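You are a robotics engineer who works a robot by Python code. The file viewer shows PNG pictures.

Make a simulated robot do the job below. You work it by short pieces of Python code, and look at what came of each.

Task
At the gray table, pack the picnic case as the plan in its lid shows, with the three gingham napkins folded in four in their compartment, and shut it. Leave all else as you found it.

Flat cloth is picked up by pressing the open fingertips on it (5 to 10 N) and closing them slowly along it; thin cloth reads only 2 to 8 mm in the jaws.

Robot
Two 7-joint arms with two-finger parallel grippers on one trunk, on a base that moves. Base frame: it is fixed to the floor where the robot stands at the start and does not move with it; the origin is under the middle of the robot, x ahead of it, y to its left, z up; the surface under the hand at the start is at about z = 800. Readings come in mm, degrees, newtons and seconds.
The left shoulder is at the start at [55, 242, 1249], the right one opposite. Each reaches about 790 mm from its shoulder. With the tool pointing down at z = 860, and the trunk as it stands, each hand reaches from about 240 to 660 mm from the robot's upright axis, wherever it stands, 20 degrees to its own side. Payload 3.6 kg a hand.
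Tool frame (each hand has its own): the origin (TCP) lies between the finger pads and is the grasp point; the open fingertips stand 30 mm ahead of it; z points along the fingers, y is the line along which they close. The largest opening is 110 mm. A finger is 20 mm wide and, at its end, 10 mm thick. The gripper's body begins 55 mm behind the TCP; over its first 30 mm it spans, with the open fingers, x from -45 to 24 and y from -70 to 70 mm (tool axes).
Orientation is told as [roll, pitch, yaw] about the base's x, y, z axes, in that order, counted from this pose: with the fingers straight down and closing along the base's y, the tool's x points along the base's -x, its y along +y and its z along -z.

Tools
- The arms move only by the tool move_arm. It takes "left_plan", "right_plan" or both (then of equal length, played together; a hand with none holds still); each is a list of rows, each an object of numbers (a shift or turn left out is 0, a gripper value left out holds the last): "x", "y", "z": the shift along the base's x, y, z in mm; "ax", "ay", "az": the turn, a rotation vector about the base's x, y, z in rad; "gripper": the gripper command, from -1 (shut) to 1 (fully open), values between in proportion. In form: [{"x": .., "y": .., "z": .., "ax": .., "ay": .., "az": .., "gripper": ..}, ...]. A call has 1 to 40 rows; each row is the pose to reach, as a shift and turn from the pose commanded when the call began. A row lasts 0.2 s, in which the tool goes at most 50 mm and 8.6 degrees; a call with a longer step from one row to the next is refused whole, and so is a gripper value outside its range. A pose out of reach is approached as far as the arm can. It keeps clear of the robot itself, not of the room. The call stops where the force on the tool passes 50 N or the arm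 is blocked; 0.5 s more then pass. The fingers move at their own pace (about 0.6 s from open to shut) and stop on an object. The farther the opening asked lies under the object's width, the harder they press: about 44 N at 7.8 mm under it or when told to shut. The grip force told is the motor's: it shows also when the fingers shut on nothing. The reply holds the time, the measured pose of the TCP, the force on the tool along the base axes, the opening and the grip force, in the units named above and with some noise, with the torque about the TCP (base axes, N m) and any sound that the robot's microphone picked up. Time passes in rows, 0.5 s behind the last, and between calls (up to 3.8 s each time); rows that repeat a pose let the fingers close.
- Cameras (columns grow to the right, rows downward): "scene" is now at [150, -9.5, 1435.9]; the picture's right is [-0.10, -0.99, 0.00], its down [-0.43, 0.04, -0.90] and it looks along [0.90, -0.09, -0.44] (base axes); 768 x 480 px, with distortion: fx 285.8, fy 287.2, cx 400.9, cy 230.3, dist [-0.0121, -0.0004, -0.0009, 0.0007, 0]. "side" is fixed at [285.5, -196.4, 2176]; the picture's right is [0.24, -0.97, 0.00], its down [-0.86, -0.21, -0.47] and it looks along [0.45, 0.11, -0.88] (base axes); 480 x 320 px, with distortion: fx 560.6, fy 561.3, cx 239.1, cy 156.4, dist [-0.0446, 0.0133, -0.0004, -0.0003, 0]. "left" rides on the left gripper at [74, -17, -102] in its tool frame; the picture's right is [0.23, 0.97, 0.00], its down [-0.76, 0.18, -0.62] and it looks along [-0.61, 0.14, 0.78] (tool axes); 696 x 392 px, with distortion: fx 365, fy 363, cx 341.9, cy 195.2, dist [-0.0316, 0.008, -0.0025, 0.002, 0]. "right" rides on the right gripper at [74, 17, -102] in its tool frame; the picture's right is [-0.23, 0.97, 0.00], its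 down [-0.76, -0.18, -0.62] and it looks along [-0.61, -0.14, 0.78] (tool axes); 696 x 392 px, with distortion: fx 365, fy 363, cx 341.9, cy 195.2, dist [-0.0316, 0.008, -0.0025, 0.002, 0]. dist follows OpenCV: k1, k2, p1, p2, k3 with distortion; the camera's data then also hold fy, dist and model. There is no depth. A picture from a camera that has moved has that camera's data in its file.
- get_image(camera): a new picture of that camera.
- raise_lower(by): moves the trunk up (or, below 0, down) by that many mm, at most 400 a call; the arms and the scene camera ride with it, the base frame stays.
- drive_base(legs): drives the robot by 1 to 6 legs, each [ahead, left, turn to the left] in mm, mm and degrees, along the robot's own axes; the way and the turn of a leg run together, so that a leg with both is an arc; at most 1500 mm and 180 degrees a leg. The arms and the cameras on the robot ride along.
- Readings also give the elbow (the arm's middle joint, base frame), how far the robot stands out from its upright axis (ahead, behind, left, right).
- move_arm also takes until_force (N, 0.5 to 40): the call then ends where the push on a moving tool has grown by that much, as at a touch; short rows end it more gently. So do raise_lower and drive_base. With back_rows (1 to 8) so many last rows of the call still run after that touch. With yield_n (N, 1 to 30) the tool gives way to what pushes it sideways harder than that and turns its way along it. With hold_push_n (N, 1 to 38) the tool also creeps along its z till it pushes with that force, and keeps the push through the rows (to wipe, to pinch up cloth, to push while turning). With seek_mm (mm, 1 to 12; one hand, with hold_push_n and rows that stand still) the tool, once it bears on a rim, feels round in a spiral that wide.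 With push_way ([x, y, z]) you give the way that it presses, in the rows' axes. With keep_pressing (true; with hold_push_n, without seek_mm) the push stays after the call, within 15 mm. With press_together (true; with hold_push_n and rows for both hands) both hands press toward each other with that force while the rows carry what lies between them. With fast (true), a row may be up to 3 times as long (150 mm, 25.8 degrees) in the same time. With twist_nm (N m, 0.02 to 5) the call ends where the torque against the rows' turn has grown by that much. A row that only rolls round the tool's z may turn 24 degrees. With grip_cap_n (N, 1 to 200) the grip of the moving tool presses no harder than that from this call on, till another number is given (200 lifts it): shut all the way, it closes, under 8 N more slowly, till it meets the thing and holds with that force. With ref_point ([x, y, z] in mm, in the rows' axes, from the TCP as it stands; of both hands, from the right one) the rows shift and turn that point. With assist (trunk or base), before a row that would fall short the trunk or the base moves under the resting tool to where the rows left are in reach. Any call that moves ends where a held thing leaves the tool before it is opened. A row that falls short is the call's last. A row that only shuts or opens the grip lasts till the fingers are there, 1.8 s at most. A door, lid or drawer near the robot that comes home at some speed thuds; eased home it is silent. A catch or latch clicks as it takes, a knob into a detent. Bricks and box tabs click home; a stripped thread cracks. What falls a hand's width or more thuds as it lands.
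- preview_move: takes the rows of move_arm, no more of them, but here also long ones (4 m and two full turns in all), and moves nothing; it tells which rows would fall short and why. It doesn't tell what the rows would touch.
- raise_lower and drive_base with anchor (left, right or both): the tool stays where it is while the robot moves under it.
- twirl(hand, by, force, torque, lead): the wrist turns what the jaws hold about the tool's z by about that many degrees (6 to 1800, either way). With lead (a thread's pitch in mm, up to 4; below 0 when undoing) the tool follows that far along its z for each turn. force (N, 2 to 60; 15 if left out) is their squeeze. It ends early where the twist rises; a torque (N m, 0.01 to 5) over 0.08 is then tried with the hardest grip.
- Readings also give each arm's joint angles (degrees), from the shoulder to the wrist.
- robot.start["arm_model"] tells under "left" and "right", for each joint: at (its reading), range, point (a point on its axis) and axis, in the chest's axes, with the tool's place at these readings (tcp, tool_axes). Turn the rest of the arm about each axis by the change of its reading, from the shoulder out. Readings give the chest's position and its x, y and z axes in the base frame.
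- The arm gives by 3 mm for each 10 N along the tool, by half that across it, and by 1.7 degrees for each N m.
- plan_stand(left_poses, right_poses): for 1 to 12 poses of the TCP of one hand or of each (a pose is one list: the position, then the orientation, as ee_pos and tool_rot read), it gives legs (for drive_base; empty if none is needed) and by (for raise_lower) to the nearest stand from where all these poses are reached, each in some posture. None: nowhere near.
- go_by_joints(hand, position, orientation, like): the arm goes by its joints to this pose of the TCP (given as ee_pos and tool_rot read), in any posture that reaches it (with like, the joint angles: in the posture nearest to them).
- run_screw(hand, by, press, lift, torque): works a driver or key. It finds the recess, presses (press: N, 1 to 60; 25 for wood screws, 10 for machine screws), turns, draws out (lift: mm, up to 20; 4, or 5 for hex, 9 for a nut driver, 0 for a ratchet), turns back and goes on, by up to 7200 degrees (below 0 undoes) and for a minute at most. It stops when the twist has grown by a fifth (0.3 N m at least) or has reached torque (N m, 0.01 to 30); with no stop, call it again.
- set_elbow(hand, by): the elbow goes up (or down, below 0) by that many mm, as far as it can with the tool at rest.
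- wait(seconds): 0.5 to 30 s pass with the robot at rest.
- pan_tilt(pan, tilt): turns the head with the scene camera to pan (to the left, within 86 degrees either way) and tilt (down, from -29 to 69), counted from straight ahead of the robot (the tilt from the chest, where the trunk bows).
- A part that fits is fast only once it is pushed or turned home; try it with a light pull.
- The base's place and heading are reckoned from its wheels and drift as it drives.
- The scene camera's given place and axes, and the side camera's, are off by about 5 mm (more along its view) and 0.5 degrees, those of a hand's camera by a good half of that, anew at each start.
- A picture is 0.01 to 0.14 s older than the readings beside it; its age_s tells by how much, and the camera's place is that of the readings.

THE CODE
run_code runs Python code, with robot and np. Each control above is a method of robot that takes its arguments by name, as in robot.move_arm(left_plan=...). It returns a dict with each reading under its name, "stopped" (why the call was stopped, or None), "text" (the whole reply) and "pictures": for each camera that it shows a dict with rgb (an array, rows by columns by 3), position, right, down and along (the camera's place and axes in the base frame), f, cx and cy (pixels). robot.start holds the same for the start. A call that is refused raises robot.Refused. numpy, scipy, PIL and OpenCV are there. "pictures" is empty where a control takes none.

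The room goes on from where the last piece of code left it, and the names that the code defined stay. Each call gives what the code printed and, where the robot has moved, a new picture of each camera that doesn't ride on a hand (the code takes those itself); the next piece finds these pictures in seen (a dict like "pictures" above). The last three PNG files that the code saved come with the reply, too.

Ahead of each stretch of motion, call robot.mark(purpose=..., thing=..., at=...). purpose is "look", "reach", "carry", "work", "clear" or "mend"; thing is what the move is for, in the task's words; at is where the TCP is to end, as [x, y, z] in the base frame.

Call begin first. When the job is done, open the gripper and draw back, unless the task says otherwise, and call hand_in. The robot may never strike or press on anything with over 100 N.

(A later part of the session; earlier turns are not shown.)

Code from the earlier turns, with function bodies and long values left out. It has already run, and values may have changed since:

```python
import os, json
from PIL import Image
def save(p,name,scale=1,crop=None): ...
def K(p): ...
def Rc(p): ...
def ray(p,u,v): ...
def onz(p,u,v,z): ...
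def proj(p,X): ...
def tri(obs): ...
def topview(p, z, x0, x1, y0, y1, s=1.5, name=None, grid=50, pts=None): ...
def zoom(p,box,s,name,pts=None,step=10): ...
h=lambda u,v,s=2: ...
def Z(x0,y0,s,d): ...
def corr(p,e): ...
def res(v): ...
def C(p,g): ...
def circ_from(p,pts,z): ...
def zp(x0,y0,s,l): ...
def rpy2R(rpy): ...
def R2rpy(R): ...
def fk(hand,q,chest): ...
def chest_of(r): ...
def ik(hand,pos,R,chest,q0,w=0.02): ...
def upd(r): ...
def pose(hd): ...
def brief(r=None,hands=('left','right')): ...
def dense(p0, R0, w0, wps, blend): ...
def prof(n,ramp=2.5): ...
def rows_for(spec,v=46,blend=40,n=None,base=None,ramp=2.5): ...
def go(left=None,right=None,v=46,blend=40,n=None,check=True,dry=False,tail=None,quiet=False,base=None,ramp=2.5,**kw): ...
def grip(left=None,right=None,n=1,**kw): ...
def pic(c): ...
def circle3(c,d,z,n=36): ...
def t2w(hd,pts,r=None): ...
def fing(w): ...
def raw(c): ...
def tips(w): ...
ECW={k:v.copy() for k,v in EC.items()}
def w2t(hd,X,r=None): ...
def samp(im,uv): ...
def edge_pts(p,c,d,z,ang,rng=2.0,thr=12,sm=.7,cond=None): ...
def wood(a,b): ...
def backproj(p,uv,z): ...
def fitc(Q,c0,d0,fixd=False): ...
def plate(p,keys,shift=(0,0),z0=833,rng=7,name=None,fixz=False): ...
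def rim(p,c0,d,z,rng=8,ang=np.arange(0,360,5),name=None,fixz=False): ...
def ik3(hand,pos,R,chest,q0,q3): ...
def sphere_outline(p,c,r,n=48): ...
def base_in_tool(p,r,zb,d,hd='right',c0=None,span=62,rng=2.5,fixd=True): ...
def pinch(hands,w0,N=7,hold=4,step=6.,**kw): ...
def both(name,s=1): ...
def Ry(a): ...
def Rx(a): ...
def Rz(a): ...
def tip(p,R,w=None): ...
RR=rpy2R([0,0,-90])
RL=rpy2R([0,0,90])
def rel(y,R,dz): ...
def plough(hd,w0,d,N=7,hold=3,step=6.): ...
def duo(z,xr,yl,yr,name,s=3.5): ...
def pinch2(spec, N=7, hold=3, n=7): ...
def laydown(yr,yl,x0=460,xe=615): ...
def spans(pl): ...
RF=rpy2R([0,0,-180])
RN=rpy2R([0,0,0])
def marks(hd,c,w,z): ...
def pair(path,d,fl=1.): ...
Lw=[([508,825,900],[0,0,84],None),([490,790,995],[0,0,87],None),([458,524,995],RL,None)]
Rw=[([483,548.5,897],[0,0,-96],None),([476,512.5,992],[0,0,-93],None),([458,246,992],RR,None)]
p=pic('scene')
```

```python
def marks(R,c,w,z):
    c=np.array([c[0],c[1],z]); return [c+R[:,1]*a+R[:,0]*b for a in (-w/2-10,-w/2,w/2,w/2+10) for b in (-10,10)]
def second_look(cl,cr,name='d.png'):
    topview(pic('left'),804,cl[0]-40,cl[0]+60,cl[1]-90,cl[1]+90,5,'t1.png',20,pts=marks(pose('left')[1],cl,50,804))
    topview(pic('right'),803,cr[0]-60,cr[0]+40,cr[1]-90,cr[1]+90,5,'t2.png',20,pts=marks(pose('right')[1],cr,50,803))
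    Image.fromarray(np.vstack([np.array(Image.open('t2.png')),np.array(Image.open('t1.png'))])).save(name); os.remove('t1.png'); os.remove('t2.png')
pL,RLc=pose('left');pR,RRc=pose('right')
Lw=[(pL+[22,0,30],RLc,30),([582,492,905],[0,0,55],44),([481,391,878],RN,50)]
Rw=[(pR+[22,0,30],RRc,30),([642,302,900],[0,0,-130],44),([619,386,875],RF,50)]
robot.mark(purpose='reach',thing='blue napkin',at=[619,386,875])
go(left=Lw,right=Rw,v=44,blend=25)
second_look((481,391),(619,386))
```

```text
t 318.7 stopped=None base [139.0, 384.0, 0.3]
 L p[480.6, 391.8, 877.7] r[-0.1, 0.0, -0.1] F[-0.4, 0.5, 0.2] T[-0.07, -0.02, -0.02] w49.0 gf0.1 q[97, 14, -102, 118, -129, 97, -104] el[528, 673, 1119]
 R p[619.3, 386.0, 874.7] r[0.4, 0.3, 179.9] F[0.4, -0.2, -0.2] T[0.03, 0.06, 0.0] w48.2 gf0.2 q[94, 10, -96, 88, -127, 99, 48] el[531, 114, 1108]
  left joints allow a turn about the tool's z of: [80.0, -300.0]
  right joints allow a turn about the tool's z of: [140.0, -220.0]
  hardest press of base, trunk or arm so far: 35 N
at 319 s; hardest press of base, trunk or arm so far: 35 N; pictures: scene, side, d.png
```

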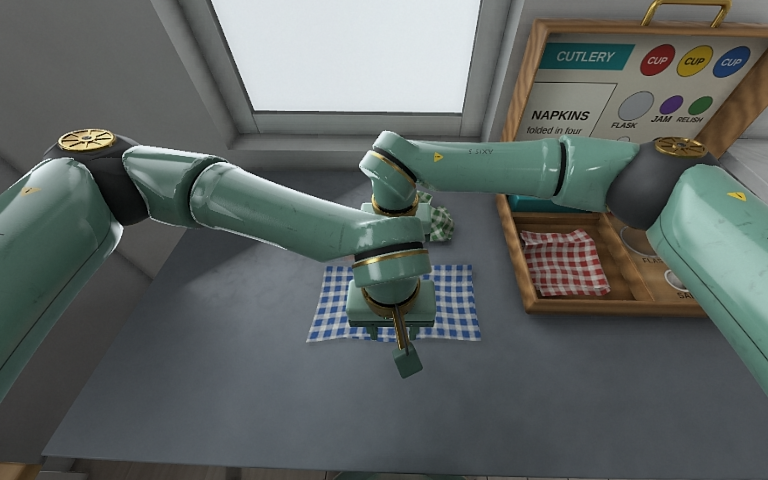

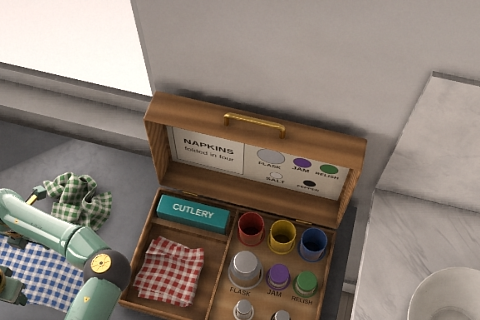

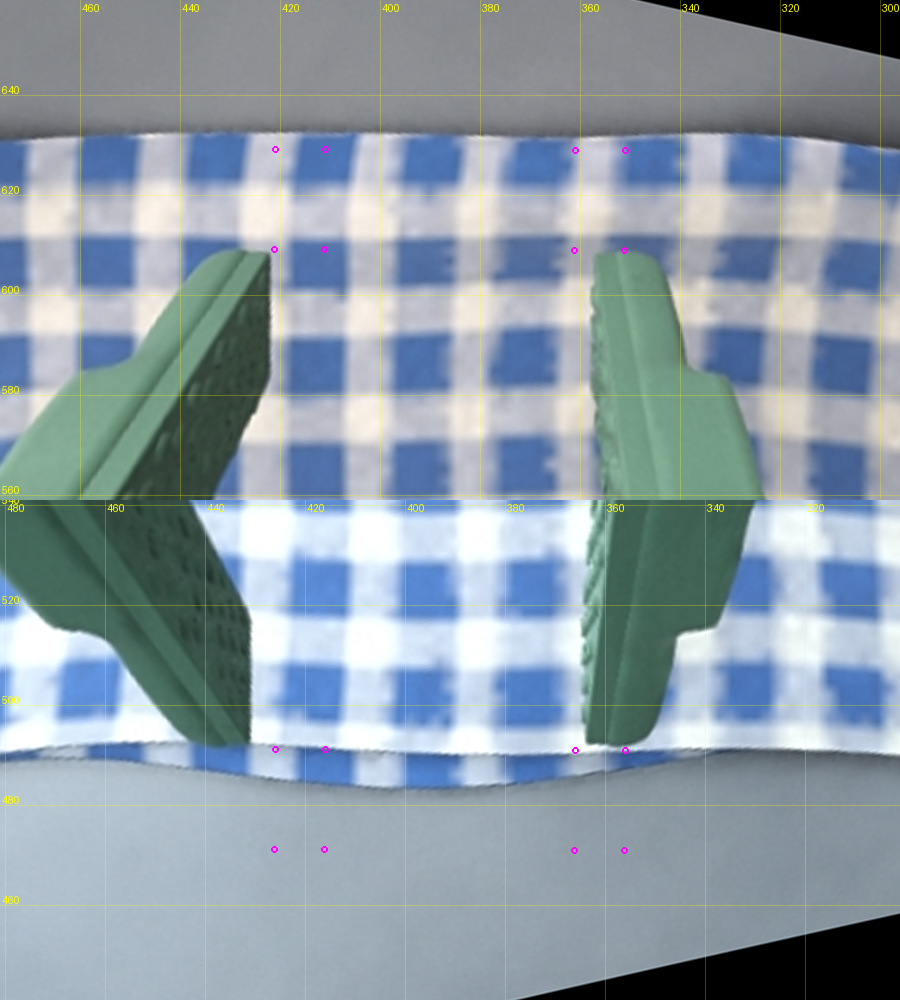

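```python
RNt=Ry(-12)@RN
robot.mark(purpose='reach',thing='blue napkin',at=[621,390,833])
go(left=[tip([492,395.5,824],RNt,50),tip([494,395.5,808],RNt,50)],right=[([621,390,848],RF,50),([621,390,833],RF,50)],v=20,blend=8)
zoom(pic('left'),(150,40,560,260),3,'z1.png')
pq=pic('left'); topview(pq,804,450,530,320,470,6,'t1.png',10)
```

```text
t 320.6 stopped=None base [139.0, 384.0, 0.3]
 L p[487.8, 395.0, 837.6] r[0.0, -11.7, 0.1] F[-0.6, -0.2, 0.3] T[0.01, -0.05, 0.01] w49.0 gf0.1 q[96, 11, -110, 121, -145, 95, -93] el[529, 660, 1109]
 R p[619.9, 390.1, 833.3] r[-0.1, -0.3, 179.9] F[0.5, -0.1, 0.1] T[0.01, 0.07, 0.0] w48.2 gf0.1 q[90, 9, -98, 84, -128, 95, 48] el[527, 122, 1082]
  left joints allow a turn about the tool's z of: [120.0, -280.0]
  right joints allow a turn about the tool's z of: [140.0, -230.0]
  hardest press of base, trunk or arm so far: 35 N
at 321 s; hardest press of base, trunk or arm so far: 35 N; pictures: scene, side, z1.png, t1.png
```

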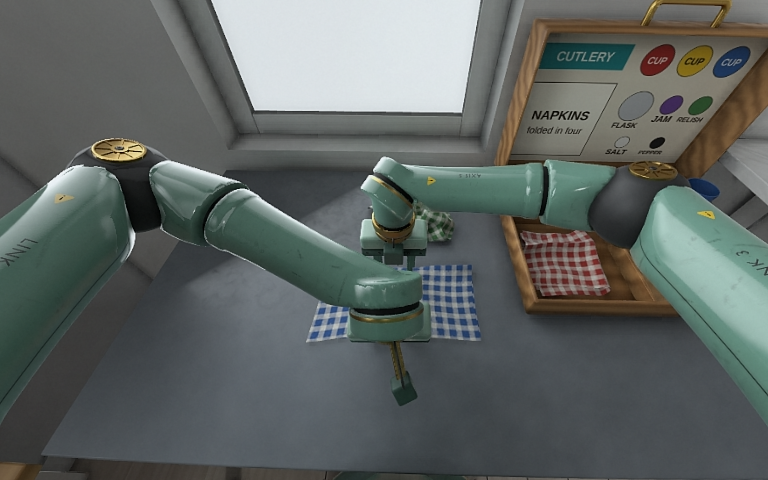

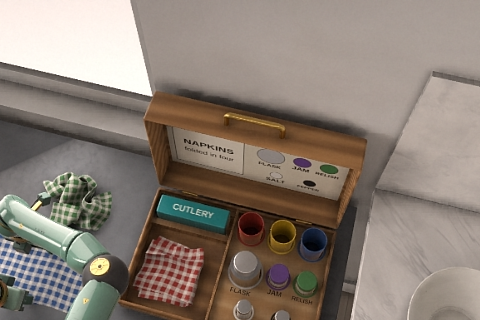

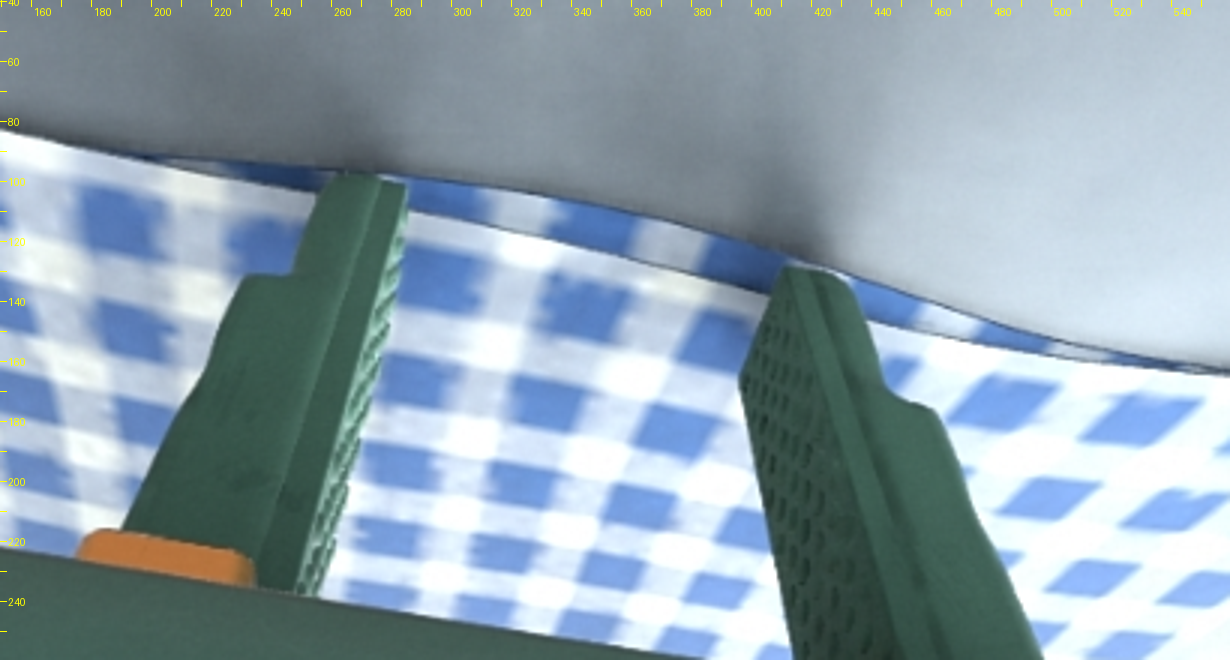

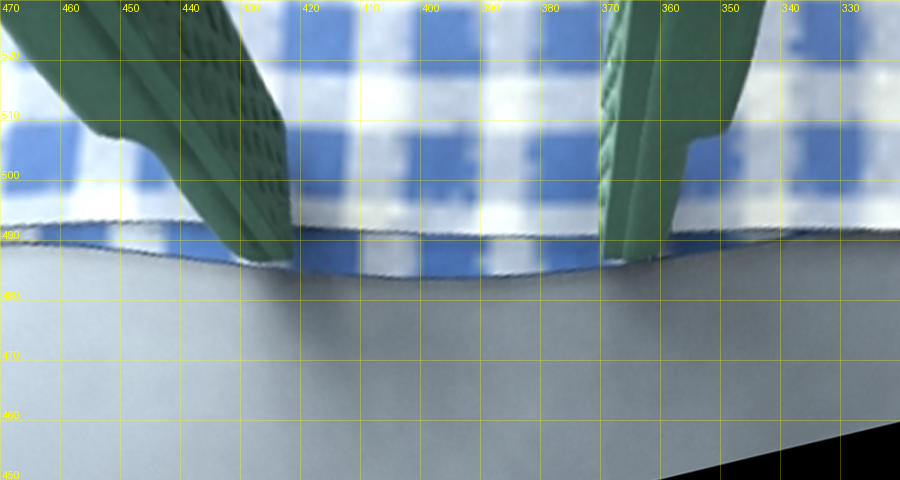

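```python
robot.mark(purpose='work',thing='blue napkin',at=[620,390,831])
pinch(('left','right'),50,hold=3,step=7.)
both('b.png'); p=pic('scene'); topview(p,802,420,680,195,575,2.4,'t.png',20)
```

```text
t 323.3 stopped=None base [139.0, 384.0, 0.3]
 L p[488.8, 394.8, 835.0] r[0.1, -11.9, 0.1] F[-0.1, 1.2, 7.1] T[0.03, 0.04, -0.02] w2.2 gf43.7 q[95, 11, -111, 121, -146, 95, -93] el[529, 659, 1108]
 R p[620.1, 390.1, 830.1] r[0.1, 0.0, -179.9] F[-0.3, -1.2, 6.5] T[-0.03, 0.1, -0.03] w6.7 gf27.4 q[89, 9, -98, 84, -129, 95, 48] el[527, 123, 1080]
  left_mean force: [-0.09, 0.87, 6.15]
  right_mean force: [-0.05, -0.6, 6.1]
  left joints allow a turn about the tool's z of: [120.0, -280.0]
  right joints allow a turn about the tool's z of: [140.0, -230.0]
  hardest press of base, trunk or arm so far: 35 N
at 323 s; hardest press of base, trunk or arm so far: 35 N; pictures: scene, side, b.png, t.png
```

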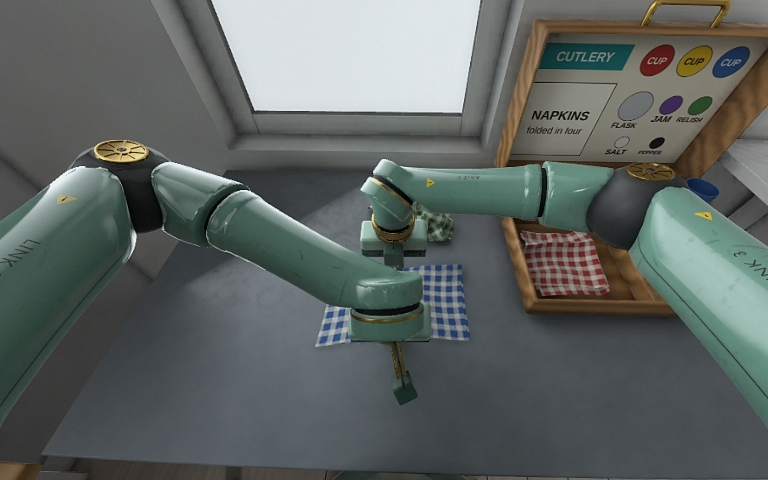

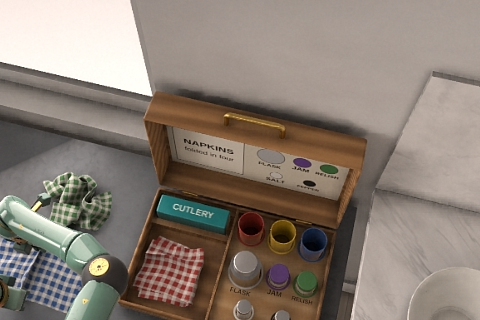

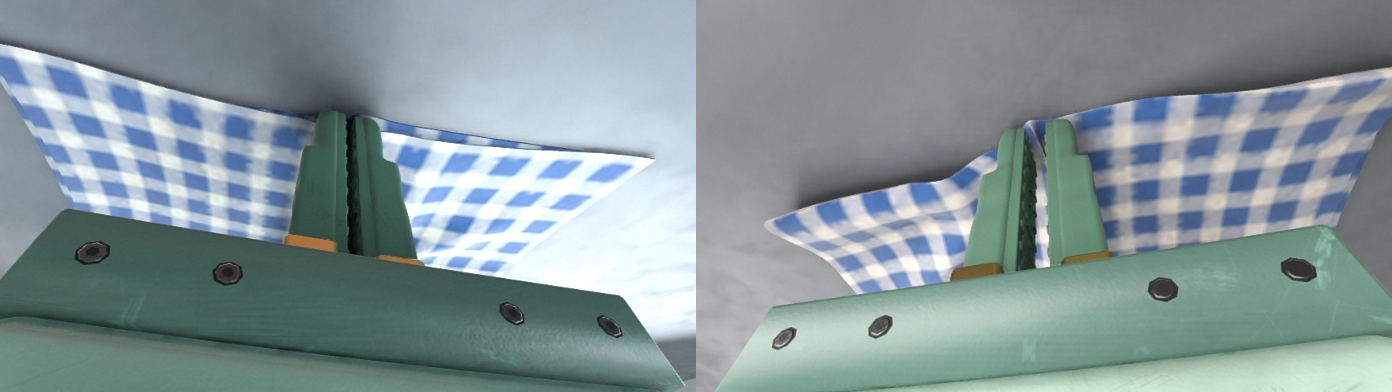

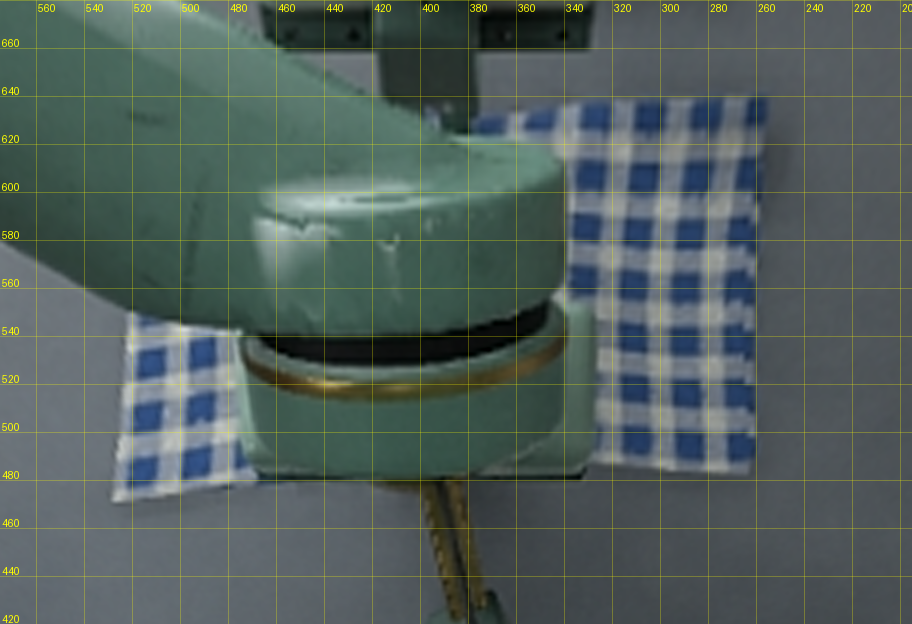

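```python
def tippos(hd):
    p_,R_=pose(hd); return p_+30*R_[:,2]
tl,tr=tippos('left'),tippos('right'); d=tl-tr; d[2]=5.5; print(tl,tr,d)
def pair(path,d,fl=.5,RL_=RN):
    Rw=[tip([x,y,z],Rx(a)@RF) for x,y,z,a in path]
    Lw=[tip(np.array([x,y,z])+d,Rx(a*fl)@RL_) for x,y,z,a in path]
    return Lw,Rw
Lw,Rw=pair([(620,390,880,0),(635,400,975,0),(690,432,995,0)],d,RL_=RNt)
print(spans(rows_for(dict(left=Lw,right=Rw),28,40)))
robot.mark(purpose='work',thing='blue napkin',at=[690,432,1025])
go(left=Lw,right=Rw,v=28,blend=40)
p=pic('scene'); both('b.png'); ps=corr(raw('side'),ECW['side']); zoom(ps,(0,130,150,280),5,'sd.png')
```

```text
[494.98601533 394.86315658 805.64477516] [620.10009139 390.04764023 800.10004569] [-125.11407605    4.81551635    5.5       ]
[127, 127, 127, 127, 127, 127, 127, 127, 127, 127, 127]
t 325.9 stopped=None base [139.0, 384.0, 0.3]
 L p[559.5, 437.3, 1027.3] r[-0.2, -11.7, -0.1] F[-0.2, 0.3, 0.1] T[-0.05, -0.02, -0.02] w2.2 gf42.7 q[117, 24, -94, 118, -120, 104, -119] el[504, 726, 1229]
 R p[690.1, 432.0, 1021.9] r[0.0, -0.2, -179.8] F[0.5, 0.7, -0.2] T[-0.09, 0.08, -0.01] w1.9 gf7.2 q[111, -4, -94, 57, -115, 112, 24] el[525, 194, 1200]
  left joints allow a turn about the tool's z of: [60.0, -320.0]
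  right joints allow a turn about the tool's z of: [160.0, -200.0]
  hardest press of base, trunk or arm so far: 35 N
at 327 s; hardest press of base, trunk or arm so far: 35 N; pictures: scene, side, b.png, sd.png
```

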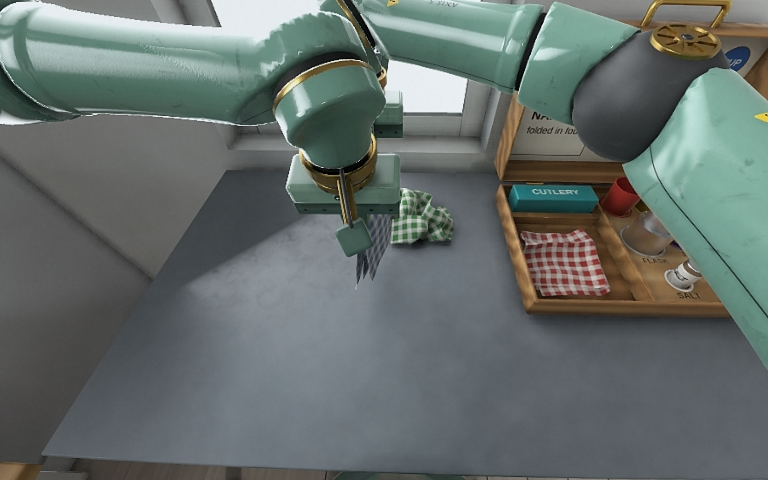

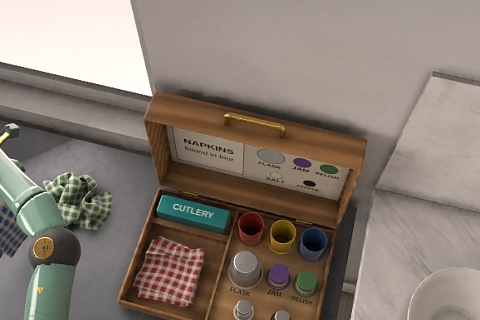

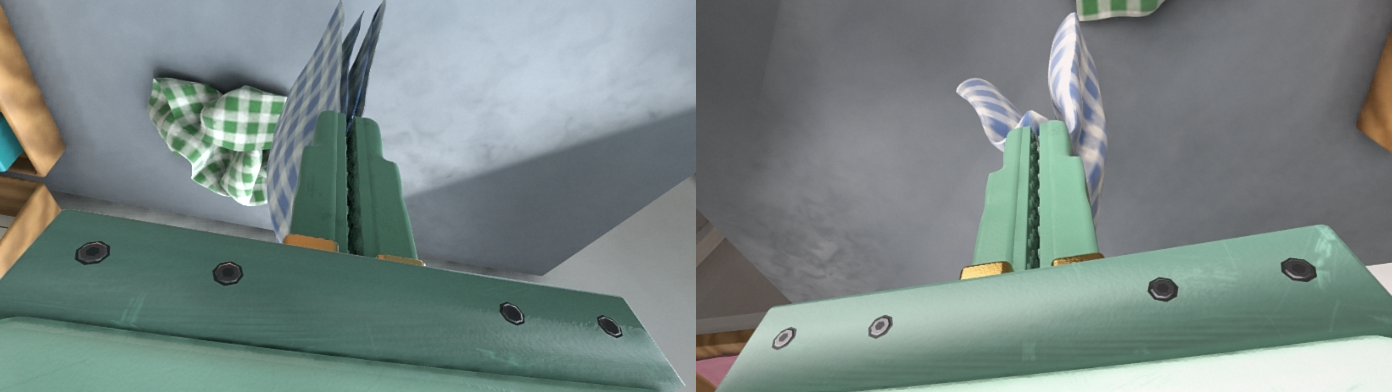

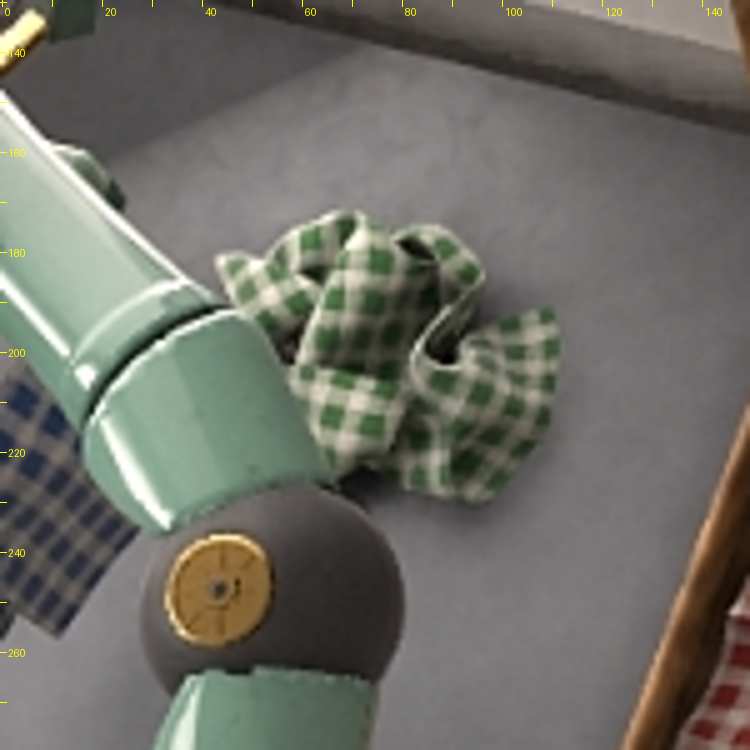

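```python
G1=dict(left=pic('left'),side=corr(raw('side'),ECW['side']))
robot.mark(purpose='carry',thing='blue napkin',at=[688,200,1022])
r=upd(robot.drive_base(legs=[[-3,-232,0]])); brief(r)
p=pic('scene'); both('b.png')
topview(pic('left'),847,480,760,-160,240,2.2,'t1.png',20)
topview(pic('right'),844,480,760,-160,240,2.2,'t2.png',20)
```

```text
t 328.8 stopped=None base [131.2, 158.9, 0.4]
 L p[558.0, 212.4, 1026.9] r[0.1, -11.8, 0.0] F[0.2, 0.0, 0.4] T[-0.04, 0.04, -0.02] w2.2 gf42.4 q[117, 24, -94, 118, -120, 104, -119] el[502, 503, 1229]
 R p[688.9, 207.4, 1021.3] r[-0.6, -0.1, -179.8] F[0.7, -0.7, -0.6] T[0.07, 0.12, -0.01] w1.9 gf7.0 q[111, -4, -94, 57, -115, 111, 25] el[524, -30, 1199]
  hardest press of base, trunk or arm so far: 35 N
at 331 s; hardest press of base, trunk or arm so far: 35 N; pictures: scene, side, b.png, t1.png, t2.png
```

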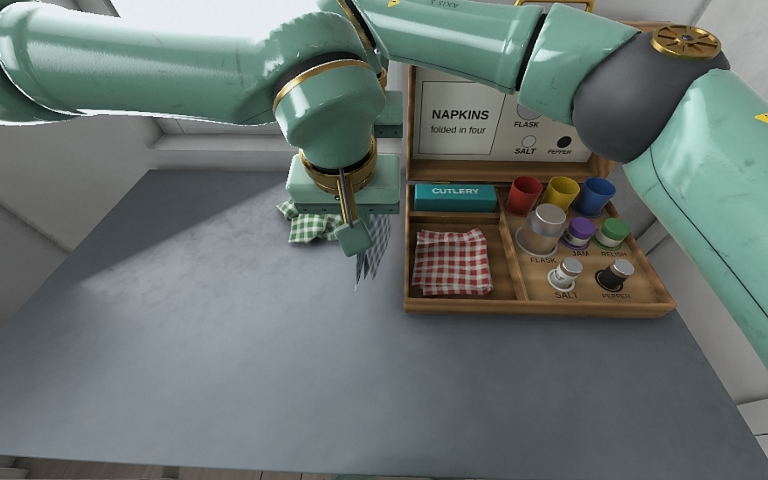

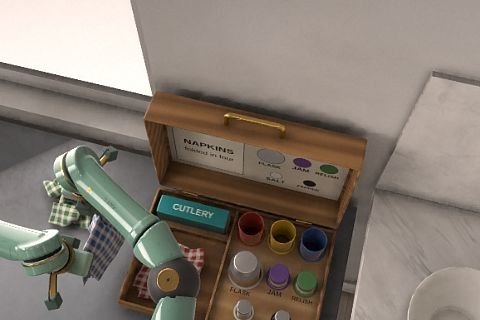

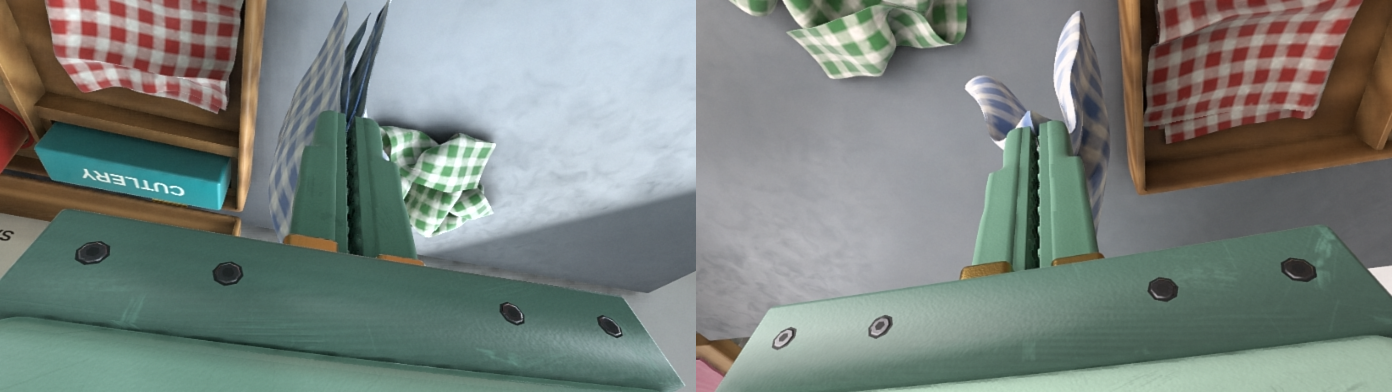

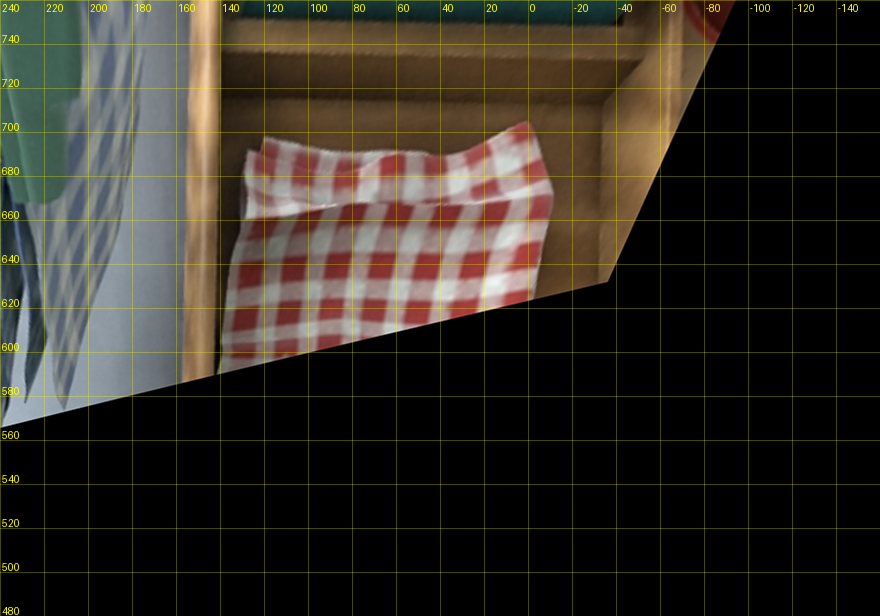

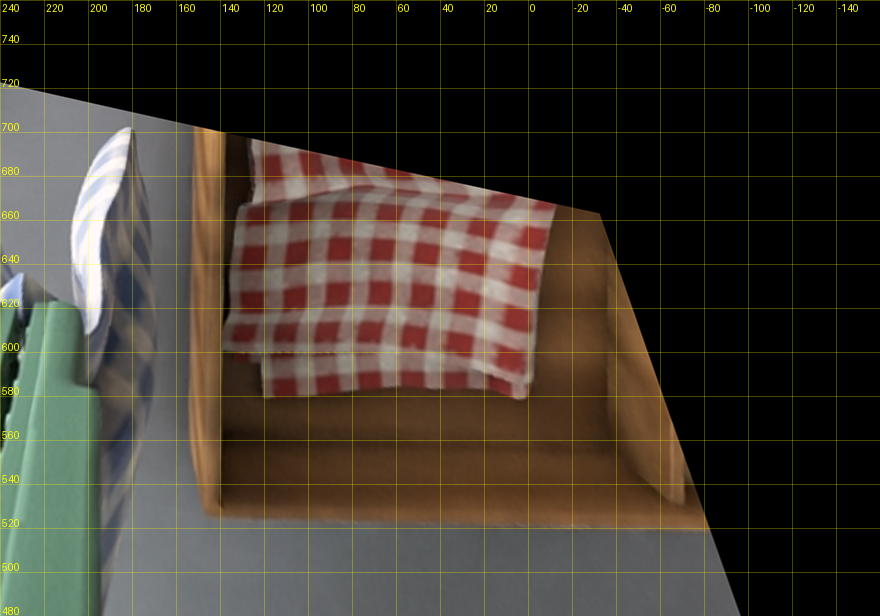

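```python
G2=dict(left=pic('left'),right=pic('right'))
d=np.array([-126.,4.8,5.5])
path=[(690,204,950,0),(691,130,938,2),(691,60,893,7),(691,-8,836,12)]
for fl in (.8,.6,.4,.2):
    Lw,Rw=pair(path,d,fl,RNt)
    pv=go(left=Lw,right=Rw,v=22,blend=25,dry=True)
    if 'every row is in reach' in pv['text']: break
print(fl,spans(rows_for(dict(left=Lw,right=Rw),22,25)))
Lw,Rw=pair(path,d,fl-.1,RNt)
robot.mark(purpose='carry',thing='blue napkin',at=[691,-14,865])
go(left=Lw,right=Rw,v=22,blend=25)
p=pic('scene'); both('b.png'); ps=corr(raw('side'),ECW['side']); zoom(ps,(100,170,300,320),5,'sd.png')
```

```text
16 rows: every row is in reach
0.8 [127, 127, 128, 128, 128, 128, 128, 128, 128, 128, 128, 128, 128, 128, 128, 128]
t 334.8 stopped=None base [130.9, 162.1, 0.4]
 L p[558.4, -4.7, 871.1] r[8.1, -12.0, -1.8] F[0.2, 0.6, -0.4] T[-0.1, -0.05, -0.03] w2.2 gf42.2 q[92, -23, -99, 66, -142, 109, -125] el[489, 254, 1101]
 R p[690.0, -11.6, 865.9] r[-11.8, 0.0, -180.0] F[-0.1, 0.0, 0.0] T[0.0, 0.08, 0.02] w1.9 gf6.4 q[90, 37, -92, 86, -115, 86, 22] el[481, -246, 1099]
  left joints allow a turn about the tool's z of: [50.0, -300.0]
  right joints allow a turn about the tool's z of: [170.0, -190.0]
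  hardest press of base, trunk or arm so far: 35 N
at 335 s; hardest press of base, trunk or arm so far: 35 N; pictures: scene, side, b.png, sd.png
```

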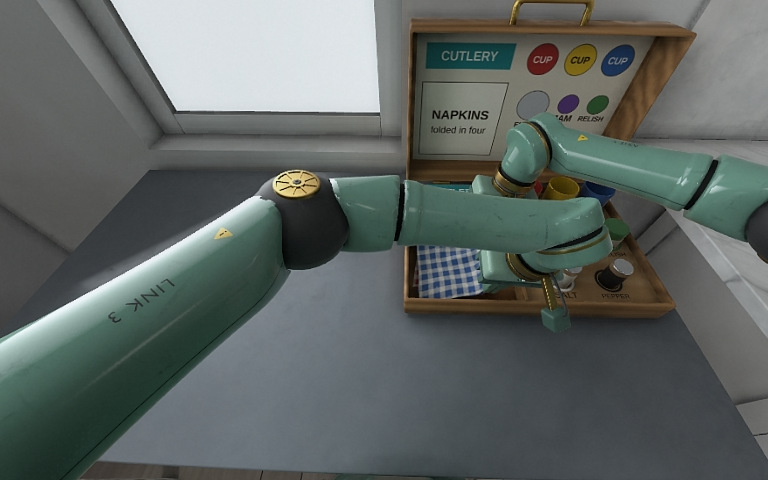

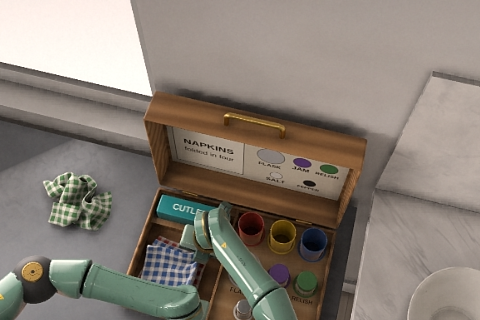

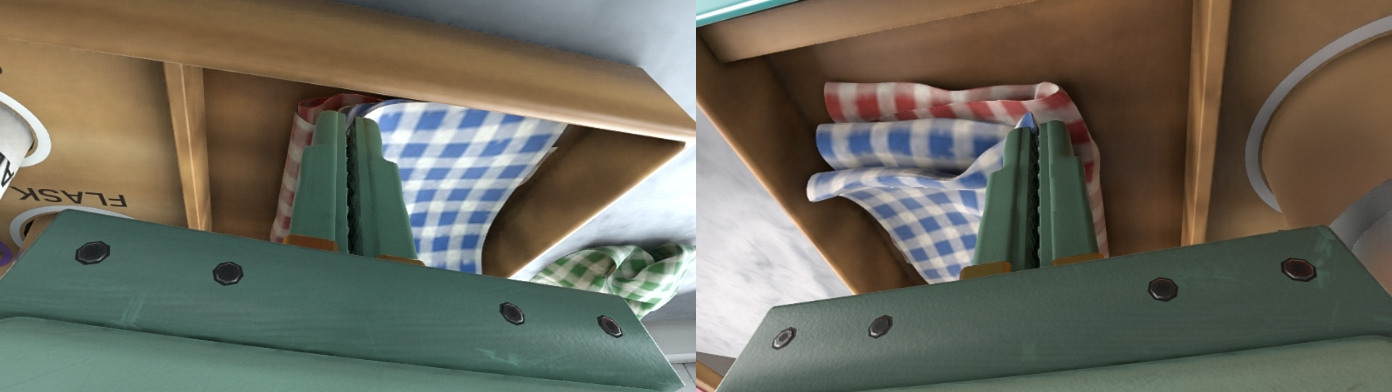

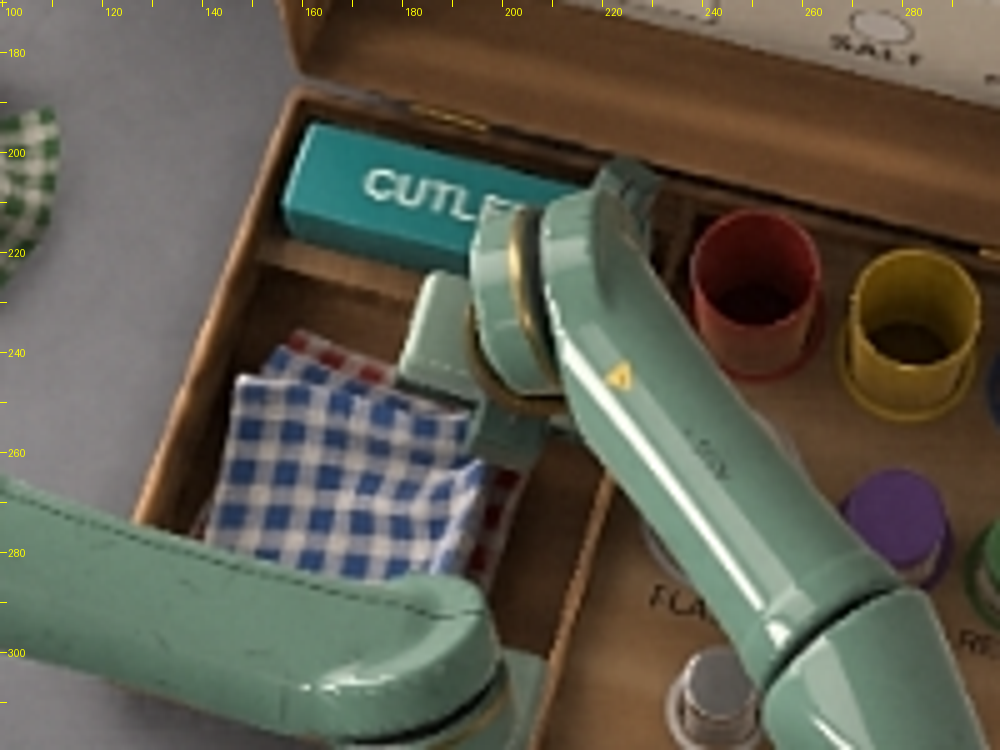

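```python
zoom(G1['left'],(130,60,300,220),6,'z1.png'); zoom(G2['left'],(370,105,510,250),7,'z2.png'); zoom(G2['right'],(20,0,290,95),5,'z3.png')
```

```text
at 335 s; hardest press of base, trunk or arm so far: 35 N; pictures: z1.png, z2.png, z3.png
```

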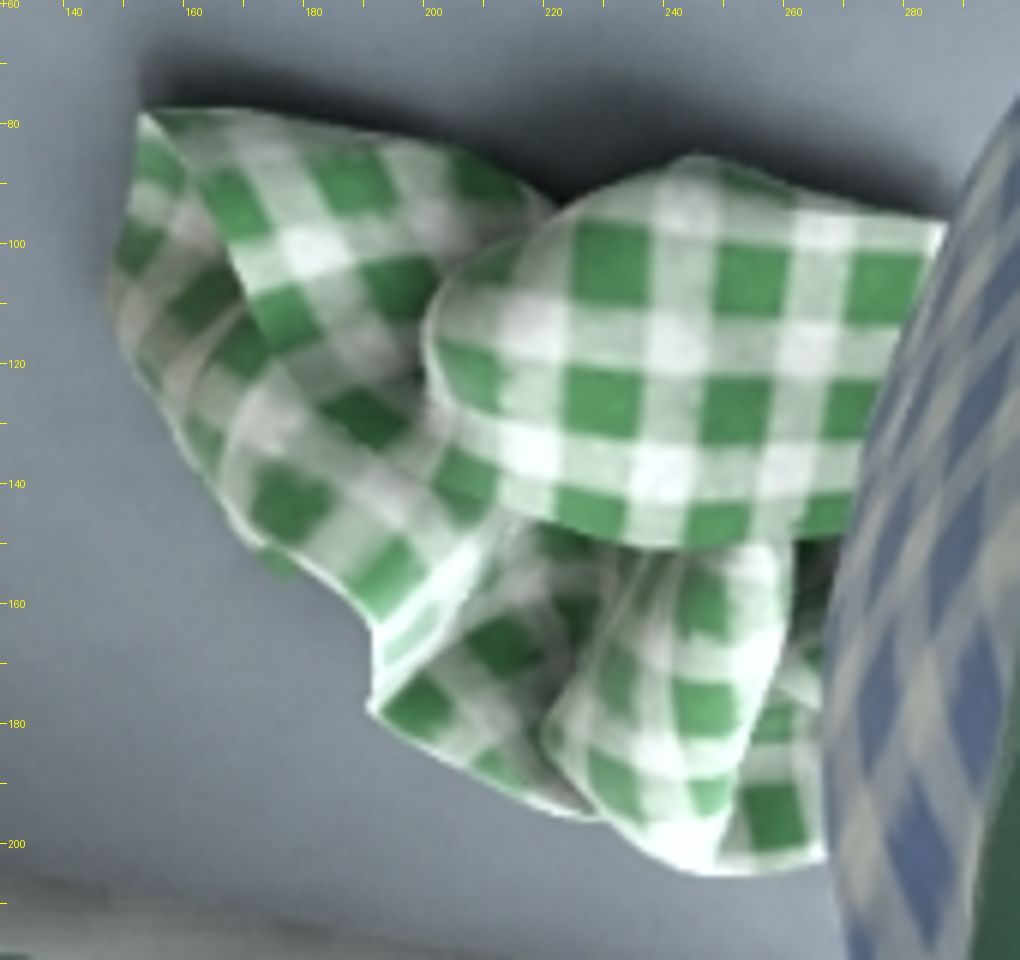

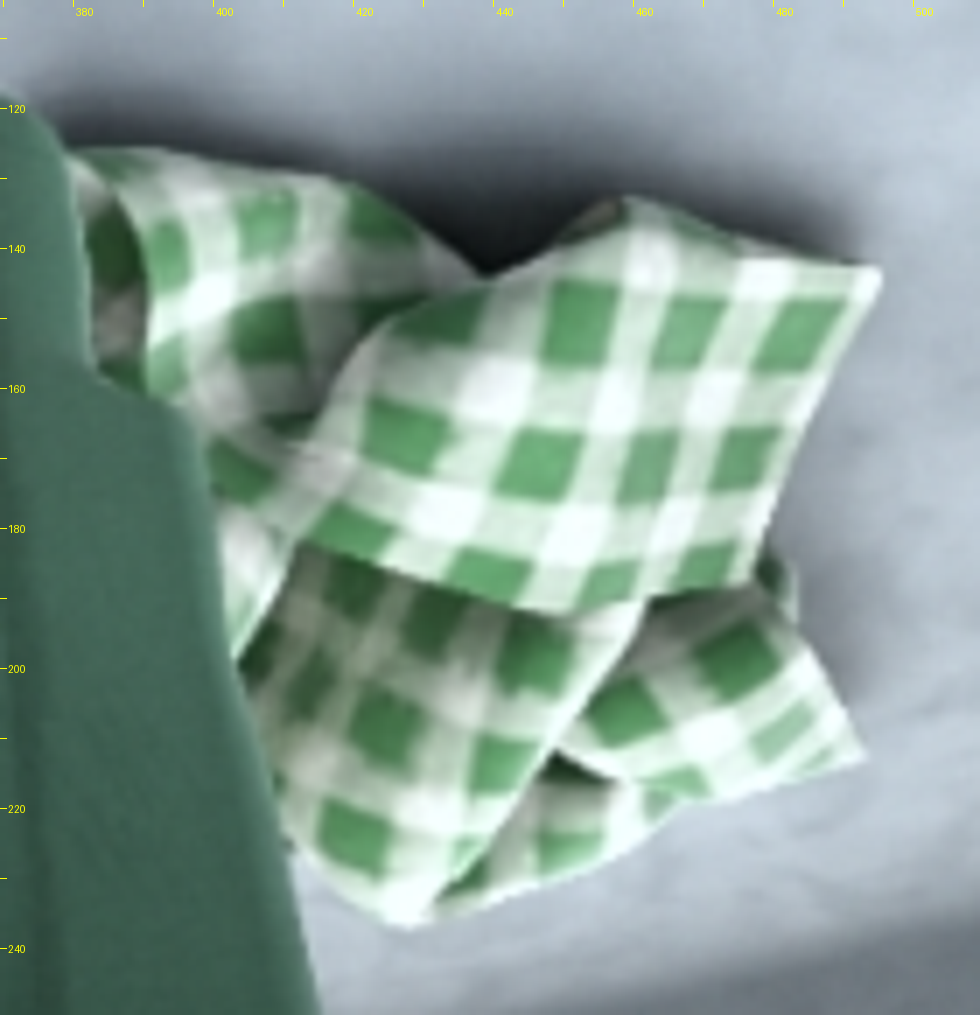

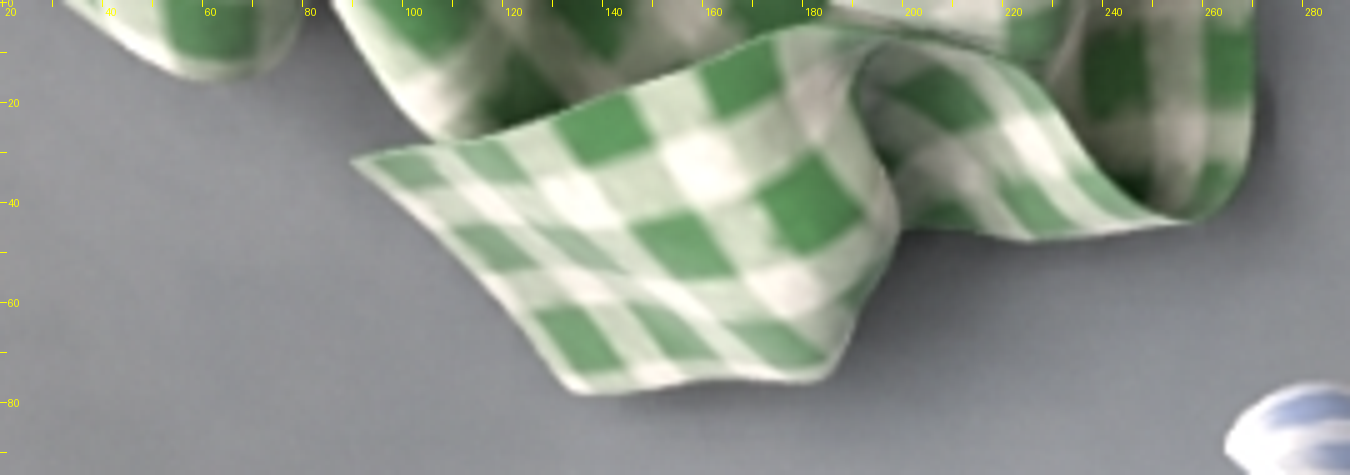

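```python
acc=[]
for i in range(6): acc.append(corr(raw('side'),ECW['side']))
ps=dict(acc[0]); ps['rgb']=np.mean([a['rgb'] for a in acc],0).astype(np.uint8)
zoom(ps,(35,160,120,240),12,'z1.png'); G3=dict(side=ps,left=pic('left')); zoom(G3['left'],(520,230,696,330),6,'z2.png')
```

```text
at 335 s; hardest press of base, trunk or arm so far: 35 N; pictures: z1.png, z2.png
```

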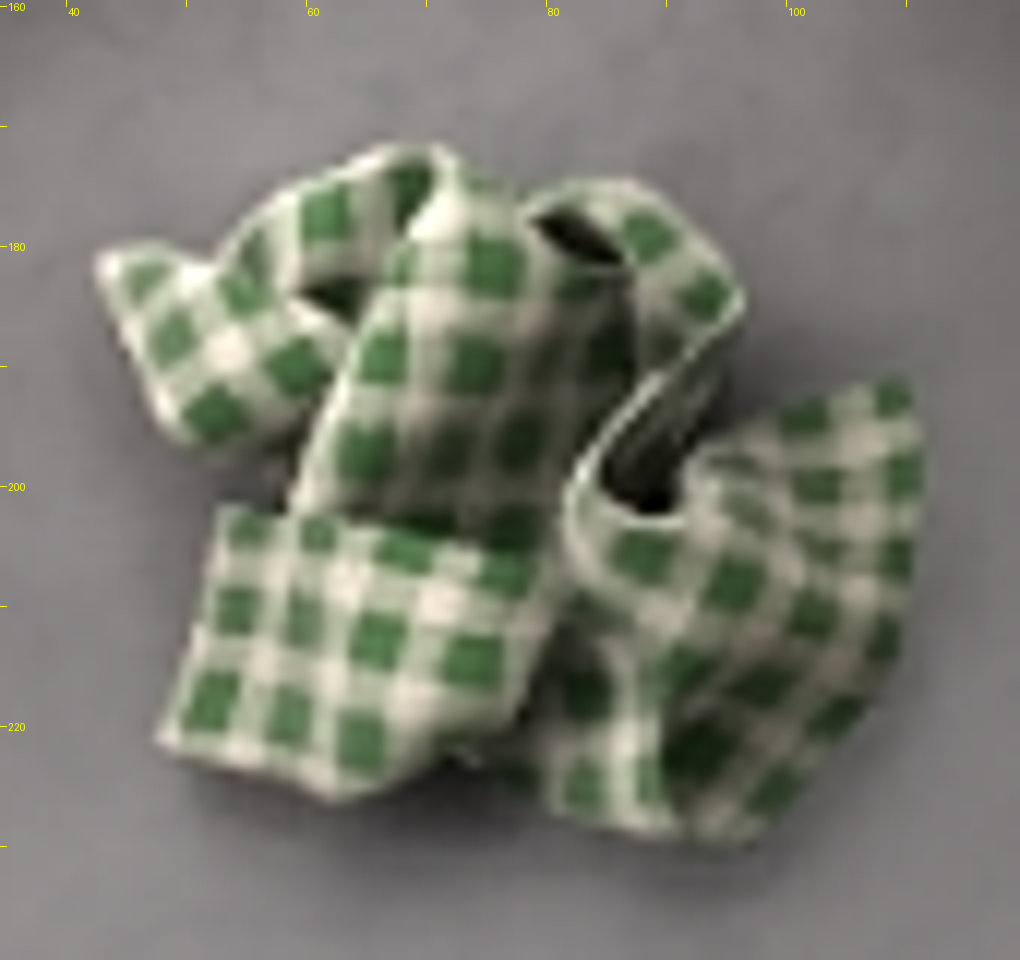

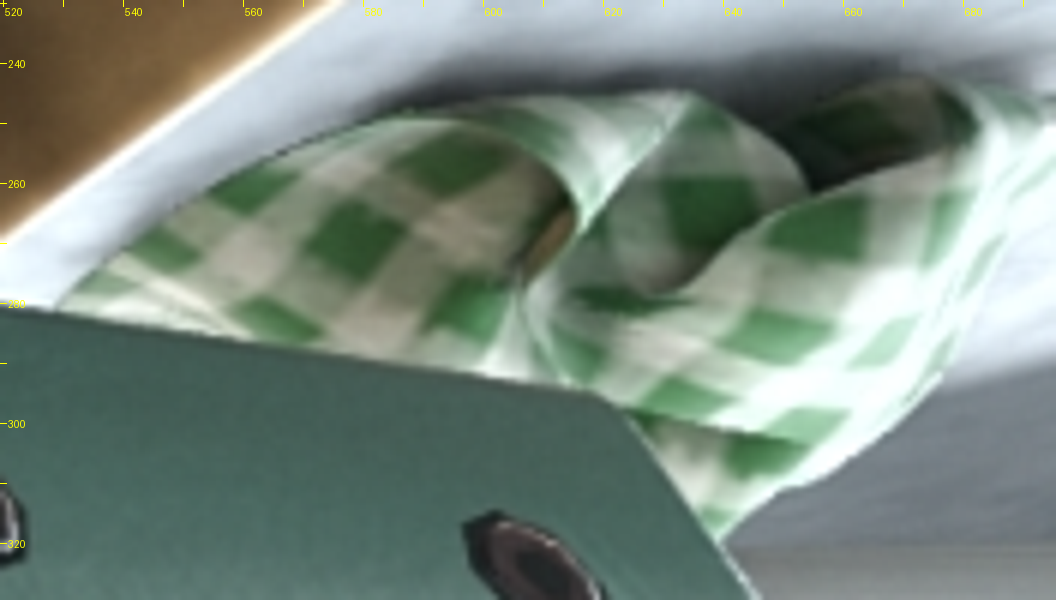

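```python
S=G3['side'];L1=G1['left'];L2=G2['left'];R2=G2['right']
for nm,obs in dict(
 C=[(S,52.7,201.7),(L2,477,188),(R2,90,31.5)],
 Cfold=[(S,47.7,221.3),(L2,495,143),(R2,133,78),(L1,287,96.5)],
 nearfold2=[(S,63,226),(L2,459,133),(R2,184,75),(L1,246,85.5)],
 sq11=[(S,54,210),(L2,476,170),(R2,116,49)],
 sq13=[(S,66,212.5),(L2,446,171),(R2,155,48),(L1,229,126)],
 edge3=[(S,68,205.3),(L2,439,187),(R2,138,25),(L1,228,145)],
 B=[(S,110.3,190.8),(L1,178,156)],
 A=[(S,42.5,181),(L2,493,213)],
 Asq=[(S,52.5,194),(L2,475,198)],
 Asq2=[(S,59,190),(L2,458,206)],
 hump=[(S,65,197),(L2,446,199),(L1,247,160)],
 loop=[(S,97,229),(L1,153,79),(R2,256,44)],
 D=[(S,96.5,184.5),(L1,191,177),(L2,402,199)],
 ).items():
    P,e=tri(obs); print(nm,np.round(P,0),e)
```

```text
C [734. 400. 836.] [5.8, 2.7, 6.4]
Cfold [688. 401. 814.] [6.5, 1.4, 4.7, 1.6]
nearfold2 [684. 358. 815.] [5.1, 2.0, 7.3, 3.4]
sq11 [717. 392. 828.] [5.5, 2.5, 4.8]
sq13 [713. 352. 845.] [5.8, 1.2, 5.1, 1.0]
edge3 [731. 352. 851.] [5.8, 1.5, 5.3, 1.4]
B [810. 281. 809.] [0.7, 0.7]
A [788. 458. 824.] [3.7, 3.7]
Asq [754. 412. 836.] [3.3, 3.3]
Asq2 [767. 396. 843.] [3.8, 3.8]
hump [749. 371. 851.] [2.9, 3.2, 0.4]
loop [695. 276. 822.] [3.0, 0.5, 2.7]
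D [795. 316. 841.] [11.3, 9.7, 19.4]
at 335 s; hardest press of base, trunk or arm so far: 35 N; pictures: none, as the robot has not moved
```

```python
robot.mark(purpose='clear',thing='blue napkin',at=[735,62,950])
pL,RLc=pose('left');pR,RRc=pose('right')
RC=Rx(-55)@RN; RB=Ry(-20)@RF
Lw=[(pL,RLc,22),(pL+[-4,-1,50],RLc,24),([580,110,965],Rx(-15)@Ry(-6)@RN,30),([700,255,950],Rx(-50)@RN,36)]
Rw=[(pR,RRc,22),(pR+[0,-4,50],RRc,24),([700,0,955],Ry(-5)@RF,30),([735,62,950],RB,44)]
go(left=[Lw[0]],right=[Rw[0]],n=2,quiet=True)
go(left=Lw[1:],right=Rw[1:],v=44,blend=30)
p=pic('scene'); ps=corr(raw('side'),ECW['side']); zoom(ps,(100,190,240,320),7,'sd.png'); both('b.png'); topview(p,825,500,780,-100,180,3.2,'t.png',20)
```

```text
t 338.7 stopped=None base [130.9, 162.1, 0.4]
 L p[699.7, 255.2, 950.5] r[-50.2, -0.2, 0.0] F[-0.8, -0.7, 0.9] T[0.14, -0.04, 0.06] w35.2 gf0.1 q[71, 34, -56, 84, -101, 83, -168] el[461, 560, 1026]
 R p[735.2, 62.2, 949.7] r[0.2, 20.0, -179.7] F[0.6, -0.2, 0.0] T[0.01, 0.07, 0.0] w44.0 gf0.1 q[102, 24, -96, 88, -134, 91, 39] el[516, -182, 1154]
  left joints allow a turn about the tool's z of: [0.0, -360.0]
  right joints allow a turn about the tool's z of: [150.0, -220.0]
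  hardest press of base, trunk or arm so far: 35 N
at 339 s; hardest press of base, trunk or arm so far: 35 N; pictures: scene, side, sd.png, b.png, t.png
```

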